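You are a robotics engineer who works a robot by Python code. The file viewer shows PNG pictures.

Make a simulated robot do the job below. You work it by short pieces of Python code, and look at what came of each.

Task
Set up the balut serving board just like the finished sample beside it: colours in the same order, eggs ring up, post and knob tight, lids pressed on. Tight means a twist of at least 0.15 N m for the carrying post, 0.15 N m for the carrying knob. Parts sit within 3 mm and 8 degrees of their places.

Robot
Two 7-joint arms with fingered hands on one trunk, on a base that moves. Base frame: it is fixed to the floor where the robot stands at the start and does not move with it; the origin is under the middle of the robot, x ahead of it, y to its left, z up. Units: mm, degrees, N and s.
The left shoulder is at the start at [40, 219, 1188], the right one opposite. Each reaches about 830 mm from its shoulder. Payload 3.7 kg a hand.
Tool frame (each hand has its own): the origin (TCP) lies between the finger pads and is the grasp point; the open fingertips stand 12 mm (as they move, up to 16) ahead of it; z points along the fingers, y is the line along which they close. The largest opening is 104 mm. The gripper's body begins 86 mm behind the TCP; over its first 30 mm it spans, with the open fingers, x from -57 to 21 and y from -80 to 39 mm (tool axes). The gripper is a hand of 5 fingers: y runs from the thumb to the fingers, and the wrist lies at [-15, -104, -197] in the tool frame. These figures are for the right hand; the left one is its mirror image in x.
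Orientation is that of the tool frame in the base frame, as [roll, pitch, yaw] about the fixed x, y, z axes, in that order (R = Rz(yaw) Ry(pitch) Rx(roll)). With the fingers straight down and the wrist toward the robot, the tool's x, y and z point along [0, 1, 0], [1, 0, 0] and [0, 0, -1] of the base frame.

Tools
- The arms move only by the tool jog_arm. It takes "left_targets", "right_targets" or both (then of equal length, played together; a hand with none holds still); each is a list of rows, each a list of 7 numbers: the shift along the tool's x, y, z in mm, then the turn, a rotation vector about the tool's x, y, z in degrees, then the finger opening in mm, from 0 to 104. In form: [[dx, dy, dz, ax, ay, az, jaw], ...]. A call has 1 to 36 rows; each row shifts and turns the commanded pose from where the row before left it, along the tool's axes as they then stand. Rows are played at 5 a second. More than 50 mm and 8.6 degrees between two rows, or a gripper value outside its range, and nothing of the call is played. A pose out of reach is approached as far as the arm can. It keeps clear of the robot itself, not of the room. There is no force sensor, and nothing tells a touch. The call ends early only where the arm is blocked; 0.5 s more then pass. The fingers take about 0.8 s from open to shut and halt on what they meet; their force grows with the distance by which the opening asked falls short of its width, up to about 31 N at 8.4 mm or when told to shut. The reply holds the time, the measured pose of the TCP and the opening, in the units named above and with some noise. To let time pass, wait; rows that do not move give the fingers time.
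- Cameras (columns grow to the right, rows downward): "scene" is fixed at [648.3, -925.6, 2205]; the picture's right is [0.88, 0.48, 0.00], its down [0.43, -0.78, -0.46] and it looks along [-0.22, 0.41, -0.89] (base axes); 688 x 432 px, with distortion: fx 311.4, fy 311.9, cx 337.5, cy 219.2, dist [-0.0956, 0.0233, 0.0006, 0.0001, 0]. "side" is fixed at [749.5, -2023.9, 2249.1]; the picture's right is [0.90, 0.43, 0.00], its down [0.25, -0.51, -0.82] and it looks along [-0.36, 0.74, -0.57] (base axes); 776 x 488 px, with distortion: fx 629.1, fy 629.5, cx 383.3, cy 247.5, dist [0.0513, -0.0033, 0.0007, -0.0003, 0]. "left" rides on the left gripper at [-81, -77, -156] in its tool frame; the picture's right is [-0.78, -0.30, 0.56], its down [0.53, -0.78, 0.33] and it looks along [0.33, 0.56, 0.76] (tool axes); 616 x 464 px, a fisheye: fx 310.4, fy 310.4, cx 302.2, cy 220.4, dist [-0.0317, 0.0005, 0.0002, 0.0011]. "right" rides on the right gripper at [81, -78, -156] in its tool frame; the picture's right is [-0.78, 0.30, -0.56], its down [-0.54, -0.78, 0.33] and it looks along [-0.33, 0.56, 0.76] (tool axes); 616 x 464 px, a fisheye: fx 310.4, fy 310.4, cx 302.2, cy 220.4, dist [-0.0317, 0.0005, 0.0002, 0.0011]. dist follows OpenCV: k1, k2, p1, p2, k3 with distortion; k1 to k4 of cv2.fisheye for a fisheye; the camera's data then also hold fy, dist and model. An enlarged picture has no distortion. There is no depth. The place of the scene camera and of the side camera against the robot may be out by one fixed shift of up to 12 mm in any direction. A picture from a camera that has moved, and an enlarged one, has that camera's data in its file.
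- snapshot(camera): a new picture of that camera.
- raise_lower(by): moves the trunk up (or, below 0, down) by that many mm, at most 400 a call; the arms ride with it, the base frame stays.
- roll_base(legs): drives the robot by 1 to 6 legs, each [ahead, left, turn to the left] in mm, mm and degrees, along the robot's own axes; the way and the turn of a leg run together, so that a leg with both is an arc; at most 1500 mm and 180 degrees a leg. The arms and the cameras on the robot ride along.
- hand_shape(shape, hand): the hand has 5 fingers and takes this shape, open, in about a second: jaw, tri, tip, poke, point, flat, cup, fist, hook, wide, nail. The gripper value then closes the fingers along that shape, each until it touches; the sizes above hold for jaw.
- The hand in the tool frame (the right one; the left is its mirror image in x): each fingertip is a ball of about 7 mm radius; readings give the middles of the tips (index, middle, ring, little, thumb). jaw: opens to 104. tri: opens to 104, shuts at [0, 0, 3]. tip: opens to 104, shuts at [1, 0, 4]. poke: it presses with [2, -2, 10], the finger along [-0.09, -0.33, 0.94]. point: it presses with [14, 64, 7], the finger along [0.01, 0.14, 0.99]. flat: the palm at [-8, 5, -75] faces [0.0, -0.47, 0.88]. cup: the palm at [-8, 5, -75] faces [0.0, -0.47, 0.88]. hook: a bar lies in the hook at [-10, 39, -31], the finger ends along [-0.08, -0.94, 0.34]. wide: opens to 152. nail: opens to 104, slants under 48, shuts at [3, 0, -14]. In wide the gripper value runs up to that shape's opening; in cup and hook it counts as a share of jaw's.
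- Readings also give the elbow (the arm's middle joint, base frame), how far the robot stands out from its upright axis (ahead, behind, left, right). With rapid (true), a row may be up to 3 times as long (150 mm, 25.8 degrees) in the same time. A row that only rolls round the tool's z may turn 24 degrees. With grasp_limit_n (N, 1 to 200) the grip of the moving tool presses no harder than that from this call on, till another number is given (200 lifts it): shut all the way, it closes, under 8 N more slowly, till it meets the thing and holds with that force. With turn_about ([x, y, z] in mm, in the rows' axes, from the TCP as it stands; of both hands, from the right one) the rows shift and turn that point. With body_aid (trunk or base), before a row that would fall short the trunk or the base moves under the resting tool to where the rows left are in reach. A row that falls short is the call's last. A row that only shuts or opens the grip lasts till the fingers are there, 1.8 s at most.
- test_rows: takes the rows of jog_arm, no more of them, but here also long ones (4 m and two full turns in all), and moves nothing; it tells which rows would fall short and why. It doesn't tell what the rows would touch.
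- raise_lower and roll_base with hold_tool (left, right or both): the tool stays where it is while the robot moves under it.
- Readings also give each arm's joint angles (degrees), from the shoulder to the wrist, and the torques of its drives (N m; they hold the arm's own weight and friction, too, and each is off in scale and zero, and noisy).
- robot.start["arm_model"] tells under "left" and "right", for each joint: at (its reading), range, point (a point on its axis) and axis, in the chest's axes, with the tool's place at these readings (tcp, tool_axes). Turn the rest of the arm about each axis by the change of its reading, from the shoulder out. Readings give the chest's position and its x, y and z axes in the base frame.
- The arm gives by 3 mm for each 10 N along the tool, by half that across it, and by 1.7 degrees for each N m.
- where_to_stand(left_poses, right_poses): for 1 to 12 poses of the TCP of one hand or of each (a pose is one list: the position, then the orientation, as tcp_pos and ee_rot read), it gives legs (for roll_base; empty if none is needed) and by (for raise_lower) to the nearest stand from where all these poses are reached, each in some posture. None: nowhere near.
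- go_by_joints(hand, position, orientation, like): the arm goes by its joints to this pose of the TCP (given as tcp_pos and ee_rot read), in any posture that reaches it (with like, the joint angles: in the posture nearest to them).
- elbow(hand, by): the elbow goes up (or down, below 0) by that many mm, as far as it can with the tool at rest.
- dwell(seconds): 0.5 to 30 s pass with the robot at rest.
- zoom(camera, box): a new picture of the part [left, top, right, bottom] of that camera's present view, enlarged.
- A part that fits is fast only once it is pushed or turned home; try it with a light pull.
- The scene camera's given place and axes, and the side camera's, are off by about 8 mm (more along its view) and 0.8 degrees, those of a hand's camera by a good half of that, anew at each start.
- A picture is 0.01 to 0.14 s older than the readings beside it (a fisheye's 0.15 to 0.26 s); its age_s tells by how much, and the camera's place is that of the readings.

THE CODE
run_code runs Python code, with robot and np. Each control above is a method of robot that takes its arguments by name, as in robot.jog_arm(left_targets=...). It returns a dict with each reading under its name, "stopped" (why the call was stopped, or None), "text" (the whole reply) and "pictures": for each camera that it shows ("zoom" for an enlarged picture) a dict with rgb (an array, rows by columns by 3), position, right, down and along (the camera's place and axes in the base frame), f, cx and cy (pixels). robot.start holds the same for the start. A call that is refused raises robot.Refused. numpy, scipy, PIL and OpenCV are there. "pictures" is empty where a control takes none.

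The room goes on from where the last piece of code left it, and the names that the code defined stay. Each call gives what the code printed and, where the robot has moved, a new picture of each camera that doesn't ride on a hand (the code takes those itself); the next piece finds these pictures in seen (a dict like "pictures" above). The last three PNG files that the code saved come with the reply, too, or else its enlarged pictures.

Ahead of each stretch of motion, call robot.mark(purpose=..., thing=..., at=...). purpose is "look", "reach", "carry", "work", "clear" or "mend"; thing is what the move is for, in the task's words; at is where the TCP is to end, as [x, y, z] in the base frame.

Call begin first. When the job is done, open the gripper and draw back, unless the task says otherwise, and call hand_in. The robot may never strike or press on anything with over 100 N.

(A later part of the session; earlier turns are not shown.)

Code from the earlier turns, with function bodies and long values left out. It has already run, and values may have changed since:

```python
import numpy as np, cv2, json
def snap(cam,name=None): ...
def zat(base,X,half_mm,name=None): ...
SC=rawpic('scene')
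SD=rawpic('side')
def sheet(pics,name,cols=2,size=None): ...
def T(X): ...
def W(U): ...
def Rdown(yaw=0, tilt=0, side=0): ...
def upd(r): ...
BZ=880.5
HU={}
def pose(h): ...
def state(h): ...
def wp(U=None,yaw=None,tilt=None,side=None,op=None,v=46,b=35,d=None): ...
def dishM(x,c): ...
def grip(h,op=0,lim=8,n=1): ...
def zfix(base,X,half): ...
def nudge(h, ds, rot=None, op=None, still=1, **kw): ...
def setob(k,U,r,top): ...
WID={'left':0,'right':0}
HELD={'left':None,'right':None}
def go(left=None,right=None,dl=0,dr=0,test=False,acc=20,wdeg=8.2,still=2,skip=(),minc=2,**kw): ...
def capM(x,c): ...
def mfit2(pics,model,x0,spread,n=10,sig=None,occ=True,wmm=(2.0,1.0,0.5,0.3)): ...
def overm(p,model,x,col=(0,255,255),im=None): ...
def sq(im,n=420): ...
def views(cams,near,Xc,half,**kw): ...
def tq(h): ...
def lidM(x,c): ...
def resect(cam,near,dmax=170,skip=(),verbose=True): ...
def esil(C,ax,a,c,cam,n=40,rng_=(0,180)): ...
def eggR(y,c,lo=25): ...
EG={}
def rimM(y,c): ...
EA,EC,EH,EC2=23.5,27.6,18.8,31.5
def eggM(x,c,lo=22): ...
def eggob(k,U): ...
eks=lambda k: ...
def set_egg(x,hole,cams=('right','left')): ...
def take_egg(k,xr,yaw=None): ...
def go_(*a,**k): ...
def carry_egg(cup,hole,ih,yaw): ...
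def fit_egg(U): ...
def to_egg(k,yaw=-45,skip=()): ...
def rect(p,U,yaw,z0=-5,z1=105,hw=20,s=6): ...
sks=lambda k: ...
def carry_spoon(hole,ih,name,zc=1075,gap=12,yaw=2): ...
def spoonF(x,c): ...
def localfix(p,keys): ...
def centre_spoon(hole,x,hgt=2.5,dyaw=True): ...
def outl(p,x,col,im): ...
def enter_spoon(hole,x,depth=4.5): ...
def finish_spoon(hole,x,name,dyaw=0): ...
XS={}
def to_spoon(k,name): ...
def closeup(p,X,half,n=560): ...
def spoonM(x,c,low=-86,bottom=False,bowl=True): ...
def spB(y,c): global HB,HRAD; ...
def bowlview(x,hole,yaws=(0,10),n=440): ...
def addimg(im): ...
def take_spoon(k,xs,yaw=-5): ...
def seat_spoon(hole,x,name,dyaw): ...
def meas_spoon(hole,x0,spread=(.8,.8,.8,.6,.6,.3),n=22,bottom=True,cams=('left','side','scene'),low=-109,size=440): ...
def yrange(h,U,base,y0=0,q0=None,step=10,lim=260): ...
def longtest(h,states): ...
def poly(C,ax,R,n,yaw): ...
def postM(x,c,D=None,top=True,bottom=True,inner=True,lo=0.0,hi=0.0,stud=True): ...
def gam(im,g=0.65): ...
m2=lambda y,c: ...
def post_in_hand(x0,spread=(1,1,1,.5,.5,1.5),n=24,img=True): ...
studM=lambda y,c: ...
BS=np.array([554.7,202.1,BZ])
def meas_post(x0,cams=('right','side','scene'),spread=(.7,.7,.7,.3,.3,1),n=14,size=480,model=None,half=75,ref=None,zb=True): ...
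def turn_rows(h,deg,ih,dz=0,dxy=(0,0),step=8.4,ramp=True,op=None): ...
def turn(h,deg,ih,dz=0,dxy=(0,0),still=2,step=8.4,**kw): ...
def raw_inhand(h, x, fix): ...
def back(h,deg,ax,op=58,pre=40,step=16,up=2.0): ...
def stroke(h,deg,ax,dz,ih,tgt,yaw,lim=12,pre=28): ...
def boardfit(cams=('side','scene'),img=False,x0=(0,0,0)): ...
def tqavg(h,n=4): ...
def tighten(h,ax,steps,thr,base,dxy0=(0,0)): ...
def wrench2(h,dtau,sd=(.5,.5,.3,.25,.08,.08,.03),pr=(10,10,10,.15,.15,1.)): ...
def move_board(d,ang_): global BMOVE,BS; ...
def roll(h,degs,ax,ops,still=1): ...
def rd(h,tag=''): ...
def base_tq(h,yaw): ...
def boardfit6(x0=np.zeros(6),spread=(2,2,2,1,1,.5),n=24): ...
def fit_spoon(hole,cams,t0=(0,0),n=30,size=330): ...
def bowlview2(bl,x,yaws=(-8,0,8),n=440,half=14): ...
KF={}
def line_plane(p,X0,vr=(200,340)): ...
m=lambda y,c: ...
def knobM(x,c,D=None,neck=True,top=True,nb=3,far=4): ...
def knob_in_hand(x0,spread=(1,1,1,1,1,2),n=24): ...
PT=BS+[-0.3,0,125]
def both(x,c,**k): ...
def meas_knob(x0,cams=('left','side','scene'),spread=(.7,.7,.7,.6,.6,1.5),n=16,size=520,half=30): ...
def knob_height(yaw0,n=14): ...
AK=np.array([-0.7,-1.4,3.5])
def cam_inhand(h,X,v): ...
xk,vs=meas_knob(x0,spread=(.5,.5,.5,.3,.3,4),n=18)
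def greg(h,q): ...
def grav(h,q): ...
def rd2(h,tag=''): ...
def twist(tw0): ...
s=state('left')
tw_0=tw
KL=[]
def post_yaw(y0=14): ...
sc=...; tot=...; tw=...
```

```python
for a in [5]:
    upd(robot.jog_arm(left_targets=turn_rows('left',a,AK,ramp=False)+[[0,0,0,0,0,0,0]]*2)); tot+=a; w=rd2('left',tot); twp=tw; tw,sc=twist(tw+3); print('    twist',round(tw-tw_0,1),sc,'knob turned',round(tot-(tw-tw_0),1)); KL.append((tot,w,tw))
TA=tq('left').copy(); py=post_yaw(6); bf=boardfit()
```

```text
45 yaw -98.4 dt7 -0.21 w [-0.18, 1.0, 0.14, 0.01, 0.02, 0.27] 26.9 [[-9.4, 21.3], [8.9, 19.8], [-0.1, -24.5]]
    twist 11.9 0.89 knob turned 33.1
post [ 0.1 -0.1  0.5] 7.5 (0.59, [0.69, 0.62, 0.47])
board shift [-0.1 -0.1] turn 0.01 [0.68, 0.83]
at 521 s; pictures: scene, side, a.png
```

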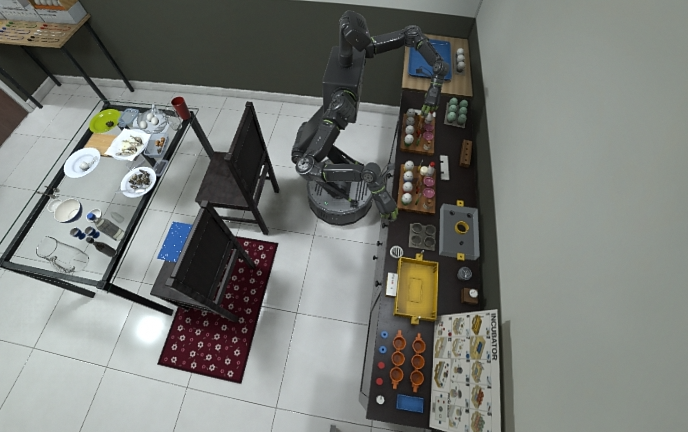

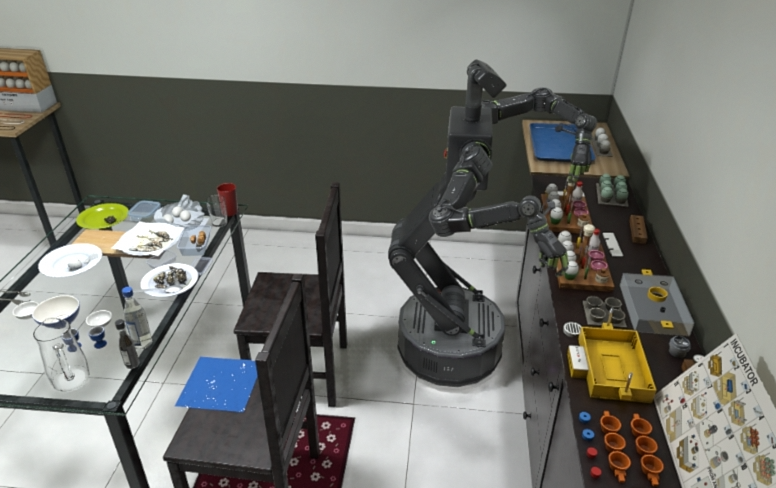

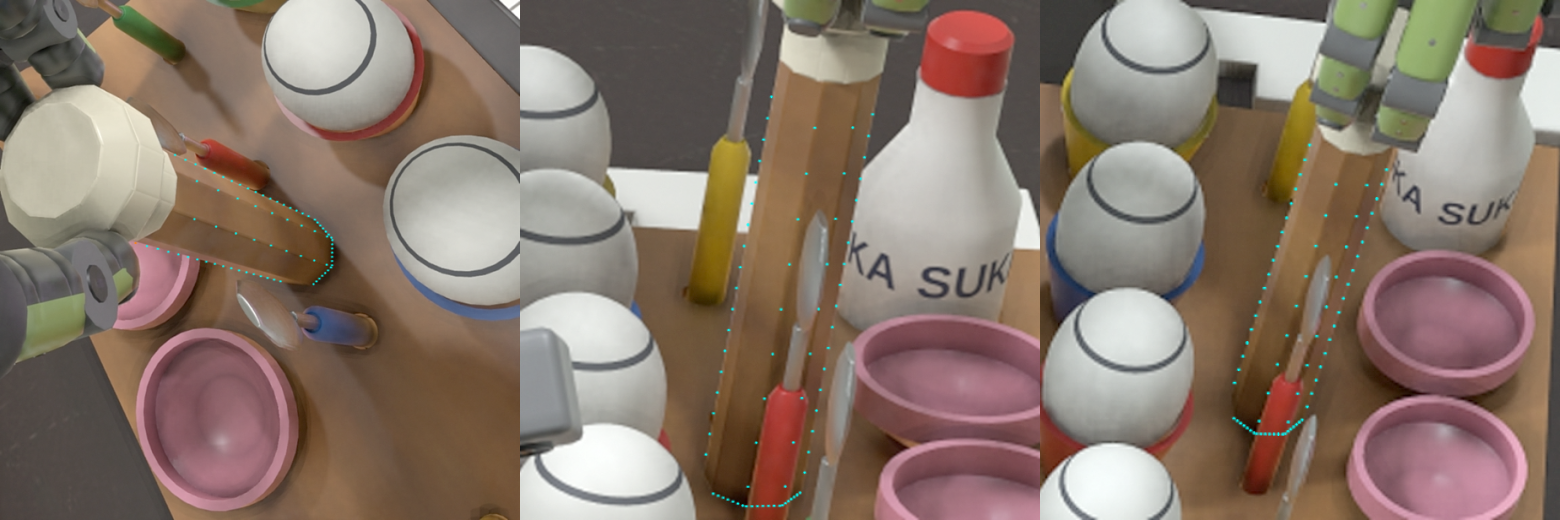

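```python
robot.mark(purpose='clear',thing='carrying knob',at=W([520,470,1110]).tolist())
grip('left',62,20,n=2); WID['left']=0; HELD['left']=None; w=rd2('left','open'); print('twist that was held',wrench2('left',TA-tq('left')))
xk[5]=state('left')[3]+tw
xk,vs=meas_knob(np.r_[W(PT+[0,0,35.3]),0,0,xk[5]],spread=(.4,.4,.5,.3,.3,2)); kh=knob_height(xk[5]); py=post_yaw(7.5)
setob('myknob',PT,19.2,PT[2]+35.5)
W1=[wp(d=[0,0,62],v=28,b=20),wp([540,470,1110],yaw=-45,op=60)]
go(left=W1,test=True,skip=('myknob',))
```

```text
left U [556.7, 197.2, 1031.1] ang [-99.07, 0.2, -0.3] open 61.8 q [96, 30, -92, 92, 120, -62, -43]
  tips [-8.7, 38.9, 4.4] [8.1, 37.3, 4.0] [0.1, -39.3, 3.0]
open yaw -99.1 dt7 0.01 w [-0.0, 0.23, 0.04, 0.02, -0.01, 0.0] 61.8 [[-8.7, 38.9], [8.1, 37.3], [0.1, -39.3]]
twist that was held ([-0.469, 0.996, 0.305, -0.004, 0.094, 0.237], [0.684, 0.684, 0.71, 0.126, 0.132, 0.085])
[0.83, 0.69, 0.4] yaw -99.1 top [-0.14, -0.42, 35.5] tilt [0.09, -0.57] foot [-0.2, -0.07, 0.2]
  coaxial fit: foot [-0.1  0.   3.7] yaw -101.5 [0.44, 0.4]
post [ 0.1 -0.1  0.6] 8.8 (0.59, [0.68, 0.58, 0.52])
left clearance [('mypost', 26), ('mystud', 27), ('sp_S2', 43), ('sp_S3', 45)]
hand to hand 456
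13 every row is in reach
at 522 s; pictures: scene, side, a.png
```

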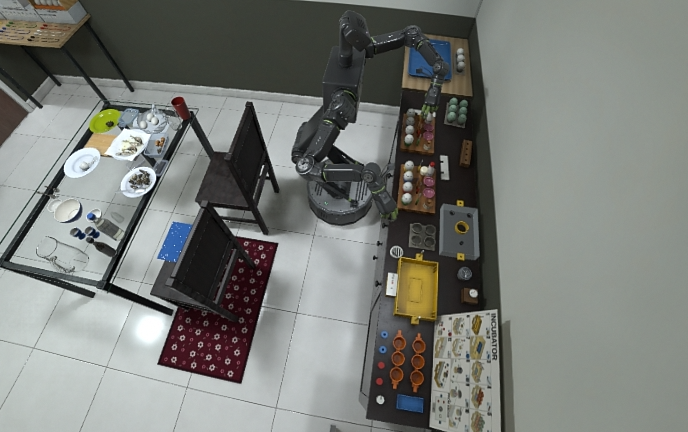

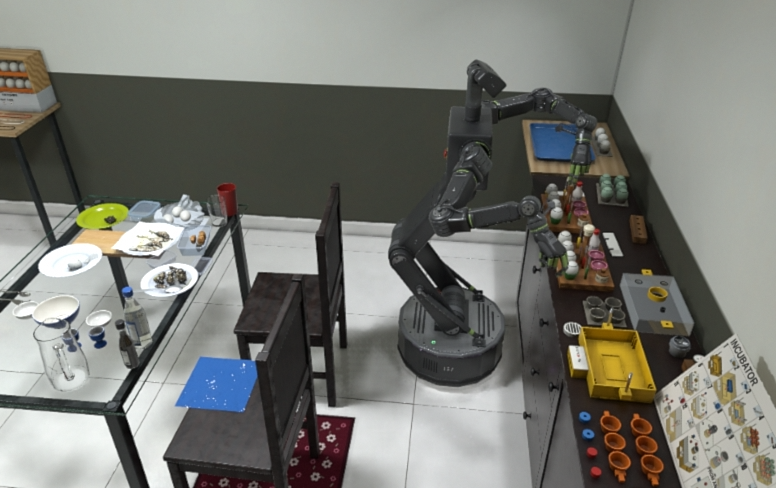

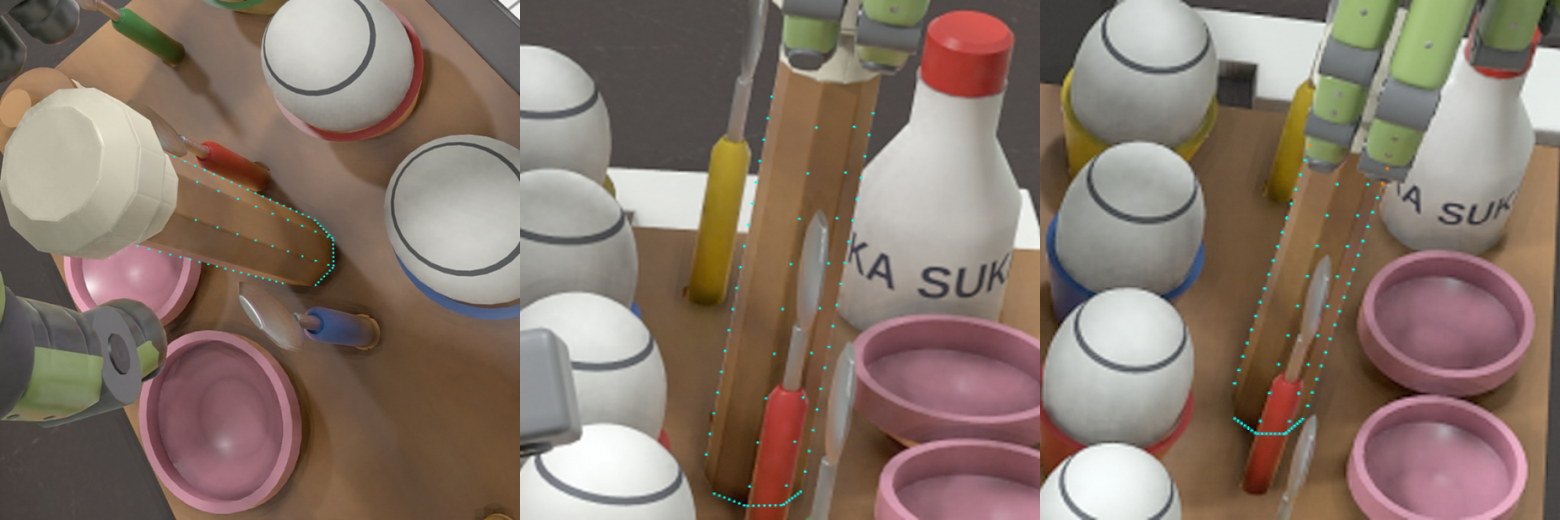

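```python
ims=[]
for hole,cams in(('S1',('left','side','scene')),('S2',('left',)),('S3',('left','side','scene')),('S4',('left','side','scene'))):
    XS[hole],im=fit_spoon(hole,cams,(0,0),n=16); ims+=im
sheet(ims,'a.png',cols=5)
bl=resect('left',BS,verbose=False); sheet([bowlview2(bl,XS[k],n=470) for k in('S1','S2','S3','S4')],'b.png',cols=4)
go(left=W1,skip=('myknob',))
bl=snap('left'); sheet([gam(zat(SD,W([560,10,930]),260),.8),gam(zat(SC,W([560,10,930]),300),.8),gam(zat(bl,W(BS+[0,0,40]),150),.8)],'c.png',cols=2)
```

```text
S1[0.87, 0.63, 0.44] top [0.94, -0.68, 97.72] tilt [0.41, 0.05] foot [0.16, -0.78, -12.88]
S2[0.87] top [0.58, -0.81, 98.19] tilt [0.42, -0.43] foot [-0.22, 0.03, -12.41]
S3[0.79, 0.71, 0.66] top [0.4, 0.08, 98.24] tilt [-0.1, -0.15] foot [0.59, 0.37, -12.36]
S4[0.79, 0.66, 0.56] top [-0.01, -0.53, 97.98] tilt [0.47, -0.42] foot [-0.92, 0.28, -12.62]
-8 -115.1; 0 -121.1; 8 -127.0; 
-8 -113.9; 0 -121.1; 8 -128.5; 
-8 -112.7; 0 -121.1; 8 -129.9; 
-8 -111.6; 0 -121.2; 8 -131.5; 
left U [537.7, 470.9, 1110.8] ang [-45.37, 0.6, 0.1] open 60.3 q [111, 76, -92, 112, 107, -68, -8]
  off by [-2.3, 0.9, 0.8, -0.4, 0.4, 0.4]
at 526 s; pictures: scene, side, a.png, b.png, c.png
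```

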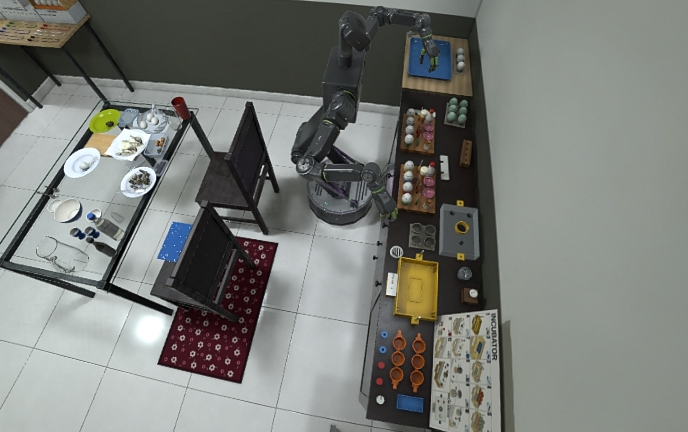

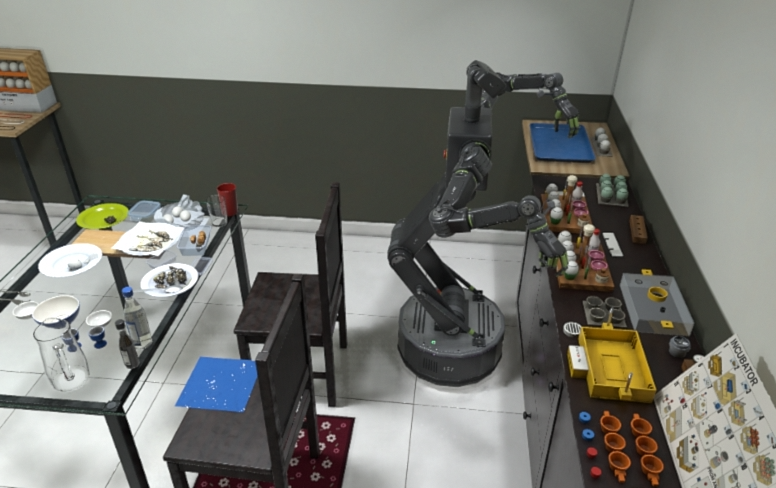

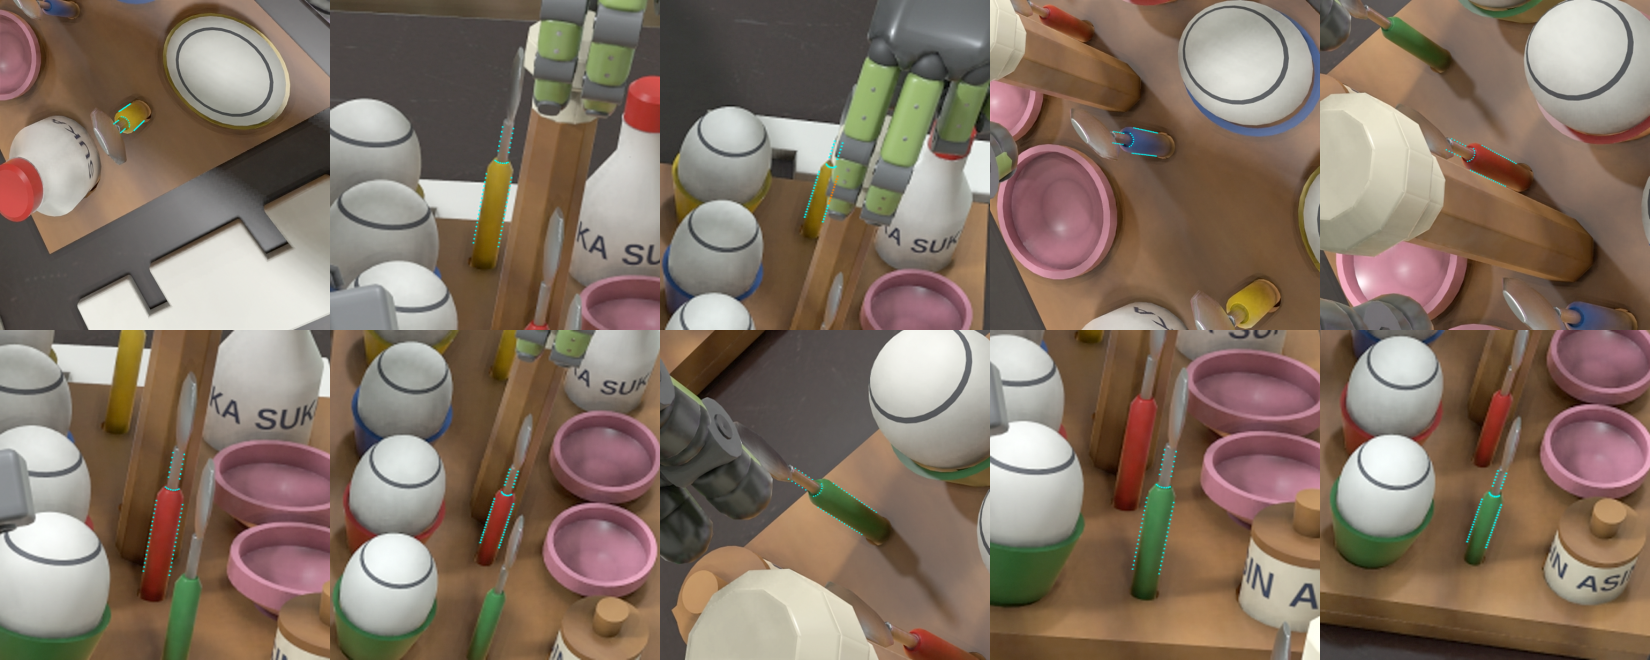

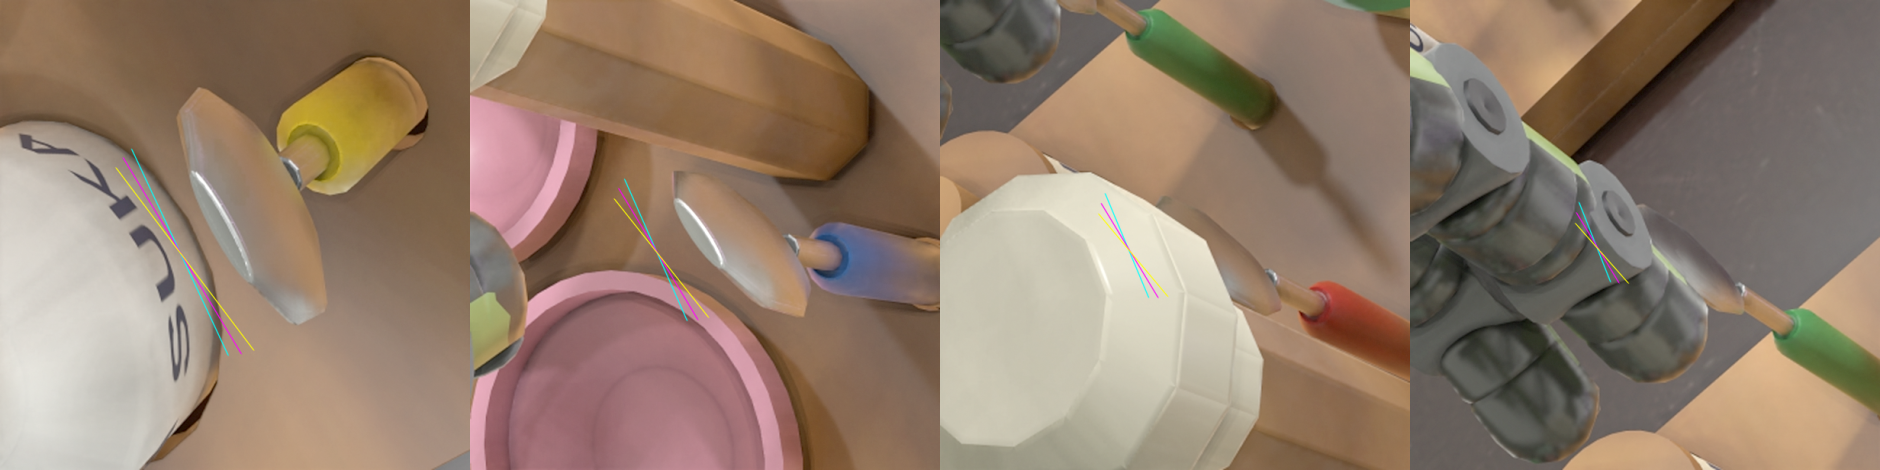

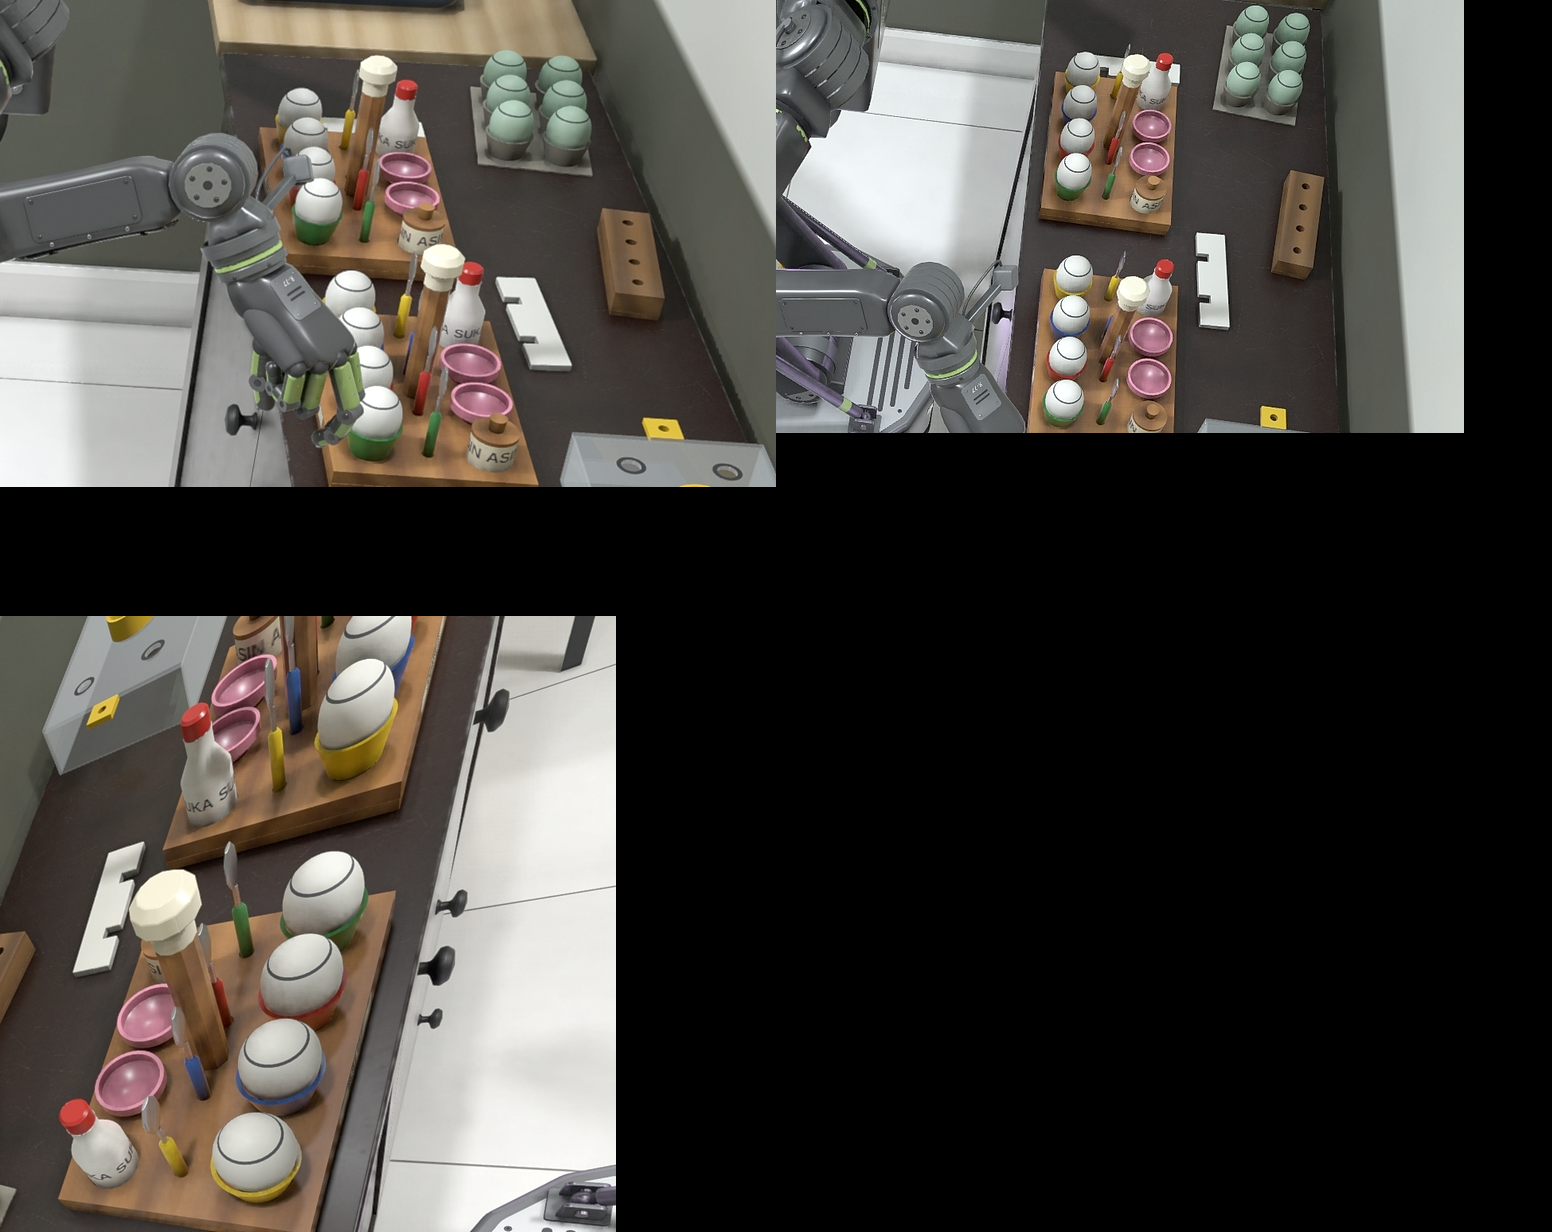

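```python
print(EG,EA,EC,EC2,EH)
bf=boardfit(); bl=resect('left',BS,dmax=200); ims=[]
def chk(name,model,ref,zrel,half,zoff,spread=(.6,.6,.8,1.2,1.2),cams=('side','scene'),n=14):
    X0=W(ref+[0,0,zrel]); vs=[zfix(bl,X0-[0,0,zoff],half)]+views(cams,ref,X0-[0,0,zoff],half)
    x,sc,Q=mfit2(vs,model,np.r_[X0,0,0],list(spread),n=n,wmm=(2,1,.5,.3)); print(name,'at',np.round(T(x[:3])-ref,1).tolist(),'tilt',np.round(T([x[3],x[4],0])[:2],1).tolist(),Q)
    ims.extend([sq(overm(v,model,x,(255,0,0)),240) for v in(vs[0],vs[-1])]); return x
for k in('C1','C2','C3','C4'): chk('egg '+k,eggM,HU[k],948-BZ-EC,32,0,cams=('scene',) if k in('C2','C3') else ('side','scene'))
for k in('B2','B3'): chk('dish '+k,dishM,HU[k],20.2,34,4)
chk('cap',capM,HU['B1'],83.5,22,6); chk('lid',lidM,HU['B4'],46.5,30,10)
kh=knob_height(-99); m=lambda y,c:knobM(np.r_[y[:5],-99.1],c); chk('knob',m,PT,35.3,30,16)
# the sample's own heights, for comparison
SS=np.array([565.5,-175.0,BZ]); print('sample knob top',T(KF['sample'][:3])[2]-BZ)
sheet(ims,'a.png',cols=6)
```

```text
{'e1': array([ 676.8, -201.4,  895.8,   23.5,   27.9,   19.1,   31.4]), 'e2': array([ 735.2, -177.9,  893. ,   23.5,   27.9,   19. ,   31.2]), 'e3': array([ 696.3, -256.6,  893.3,   23.5,   27.7,   17.4,   32. ]), 'e4': array([ 755.5, -240.4,  895.8,   22.8,   28.1,   18.9,   30.9])} 23.5 27.6 31.5 18.8
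board shift [-0.1 -0.1] turn 0.01 [0.7, 0.82]
  left fix [0.48, 0.48, -0.59, -0.09, -0.02, 0.01] [0.06, 0.06, 0.13] ['dish1', 'f0', 'f1', 'f2', 'f3', 'k0', 'k1', 'k2', 'k3', 'l0', 'l1', 'l2', 'r0', 'r1', 'r2']
egg C1 at [-0.2, 0.5, 41.3] tilt [-0.2, -0.5] [0.79, 0.69, 0.62]
egg C2 at [-0.1, -0.8, 41.2] tilt [0.0, -0.6] [0.85, 0.65]
egg C3 at [0.6, 0.5, 41.2] tilt [-0.1, -0.6] [0.84, 0.68]
egg C4 at [0.8, 0.1, 41.0] tilt [0.3, 0.4] [0.79, 0.65, 0.7]
dish B2 at [-0.4, -0.9, 19.8] tilt [-0.2, -0.1] [0.83, 0.87, 0.86]
dish B3 at [-0.5, 0.3, 19.8] tilt [-0.2, -0.0] [0.67, 0.71, 0.8]
cap at [-0.2, -0.9, 83.2] tilt [-0.8, -1.0] [0.61, 0.61, 0.61]
lid at [1.2, 0.1, 45.3] tilt [-0.0, -0.3] [0.14, 0.96, 0.86]
  coaxial fit: foot [0.2 0.2 0.2] yaw -98.7 [0.58, 0.65]
knob at [-0.1, 0.2, 35.7] tilt [-0.8, 0.4] [0.66, 0.53, 0.54]
sample knob top 159.23546936622267
at 526 s; pictures: a.png
```

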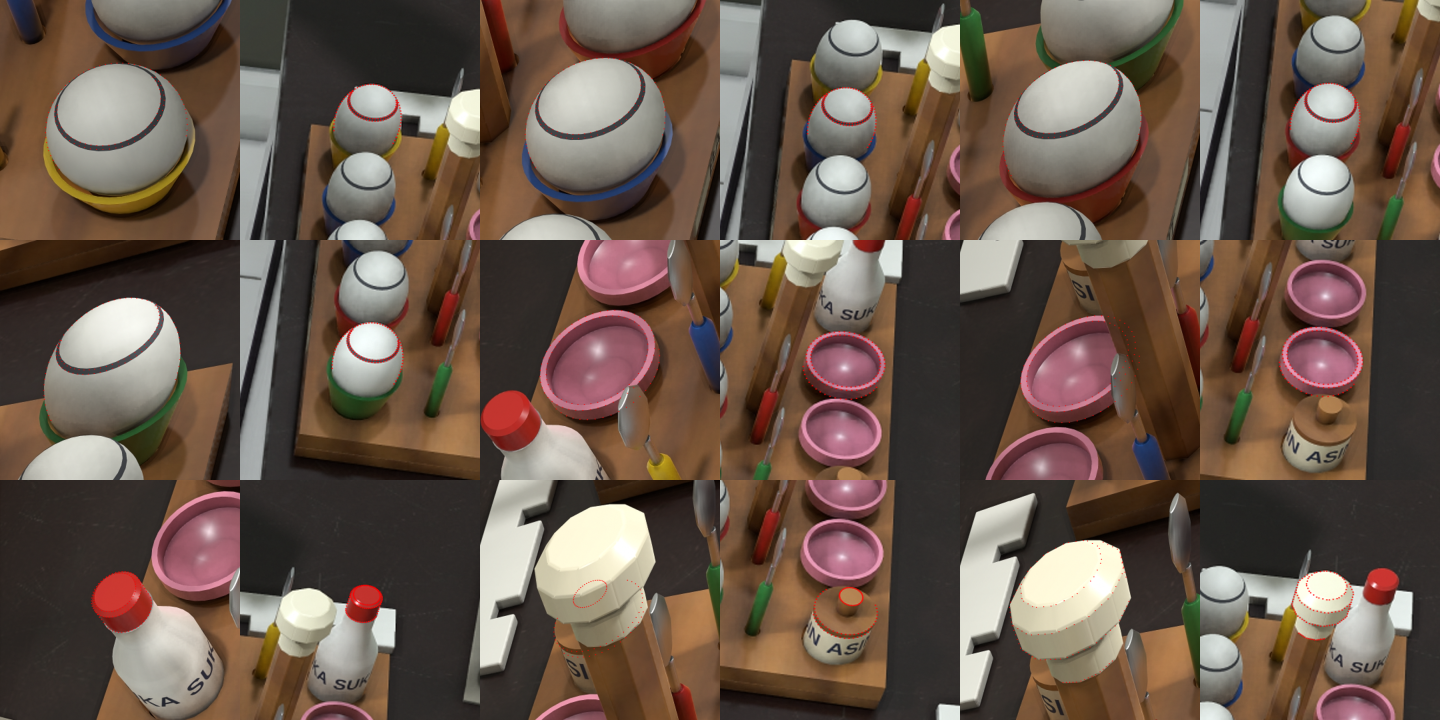

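Request:
hand_in()

```text
Handed in.
```

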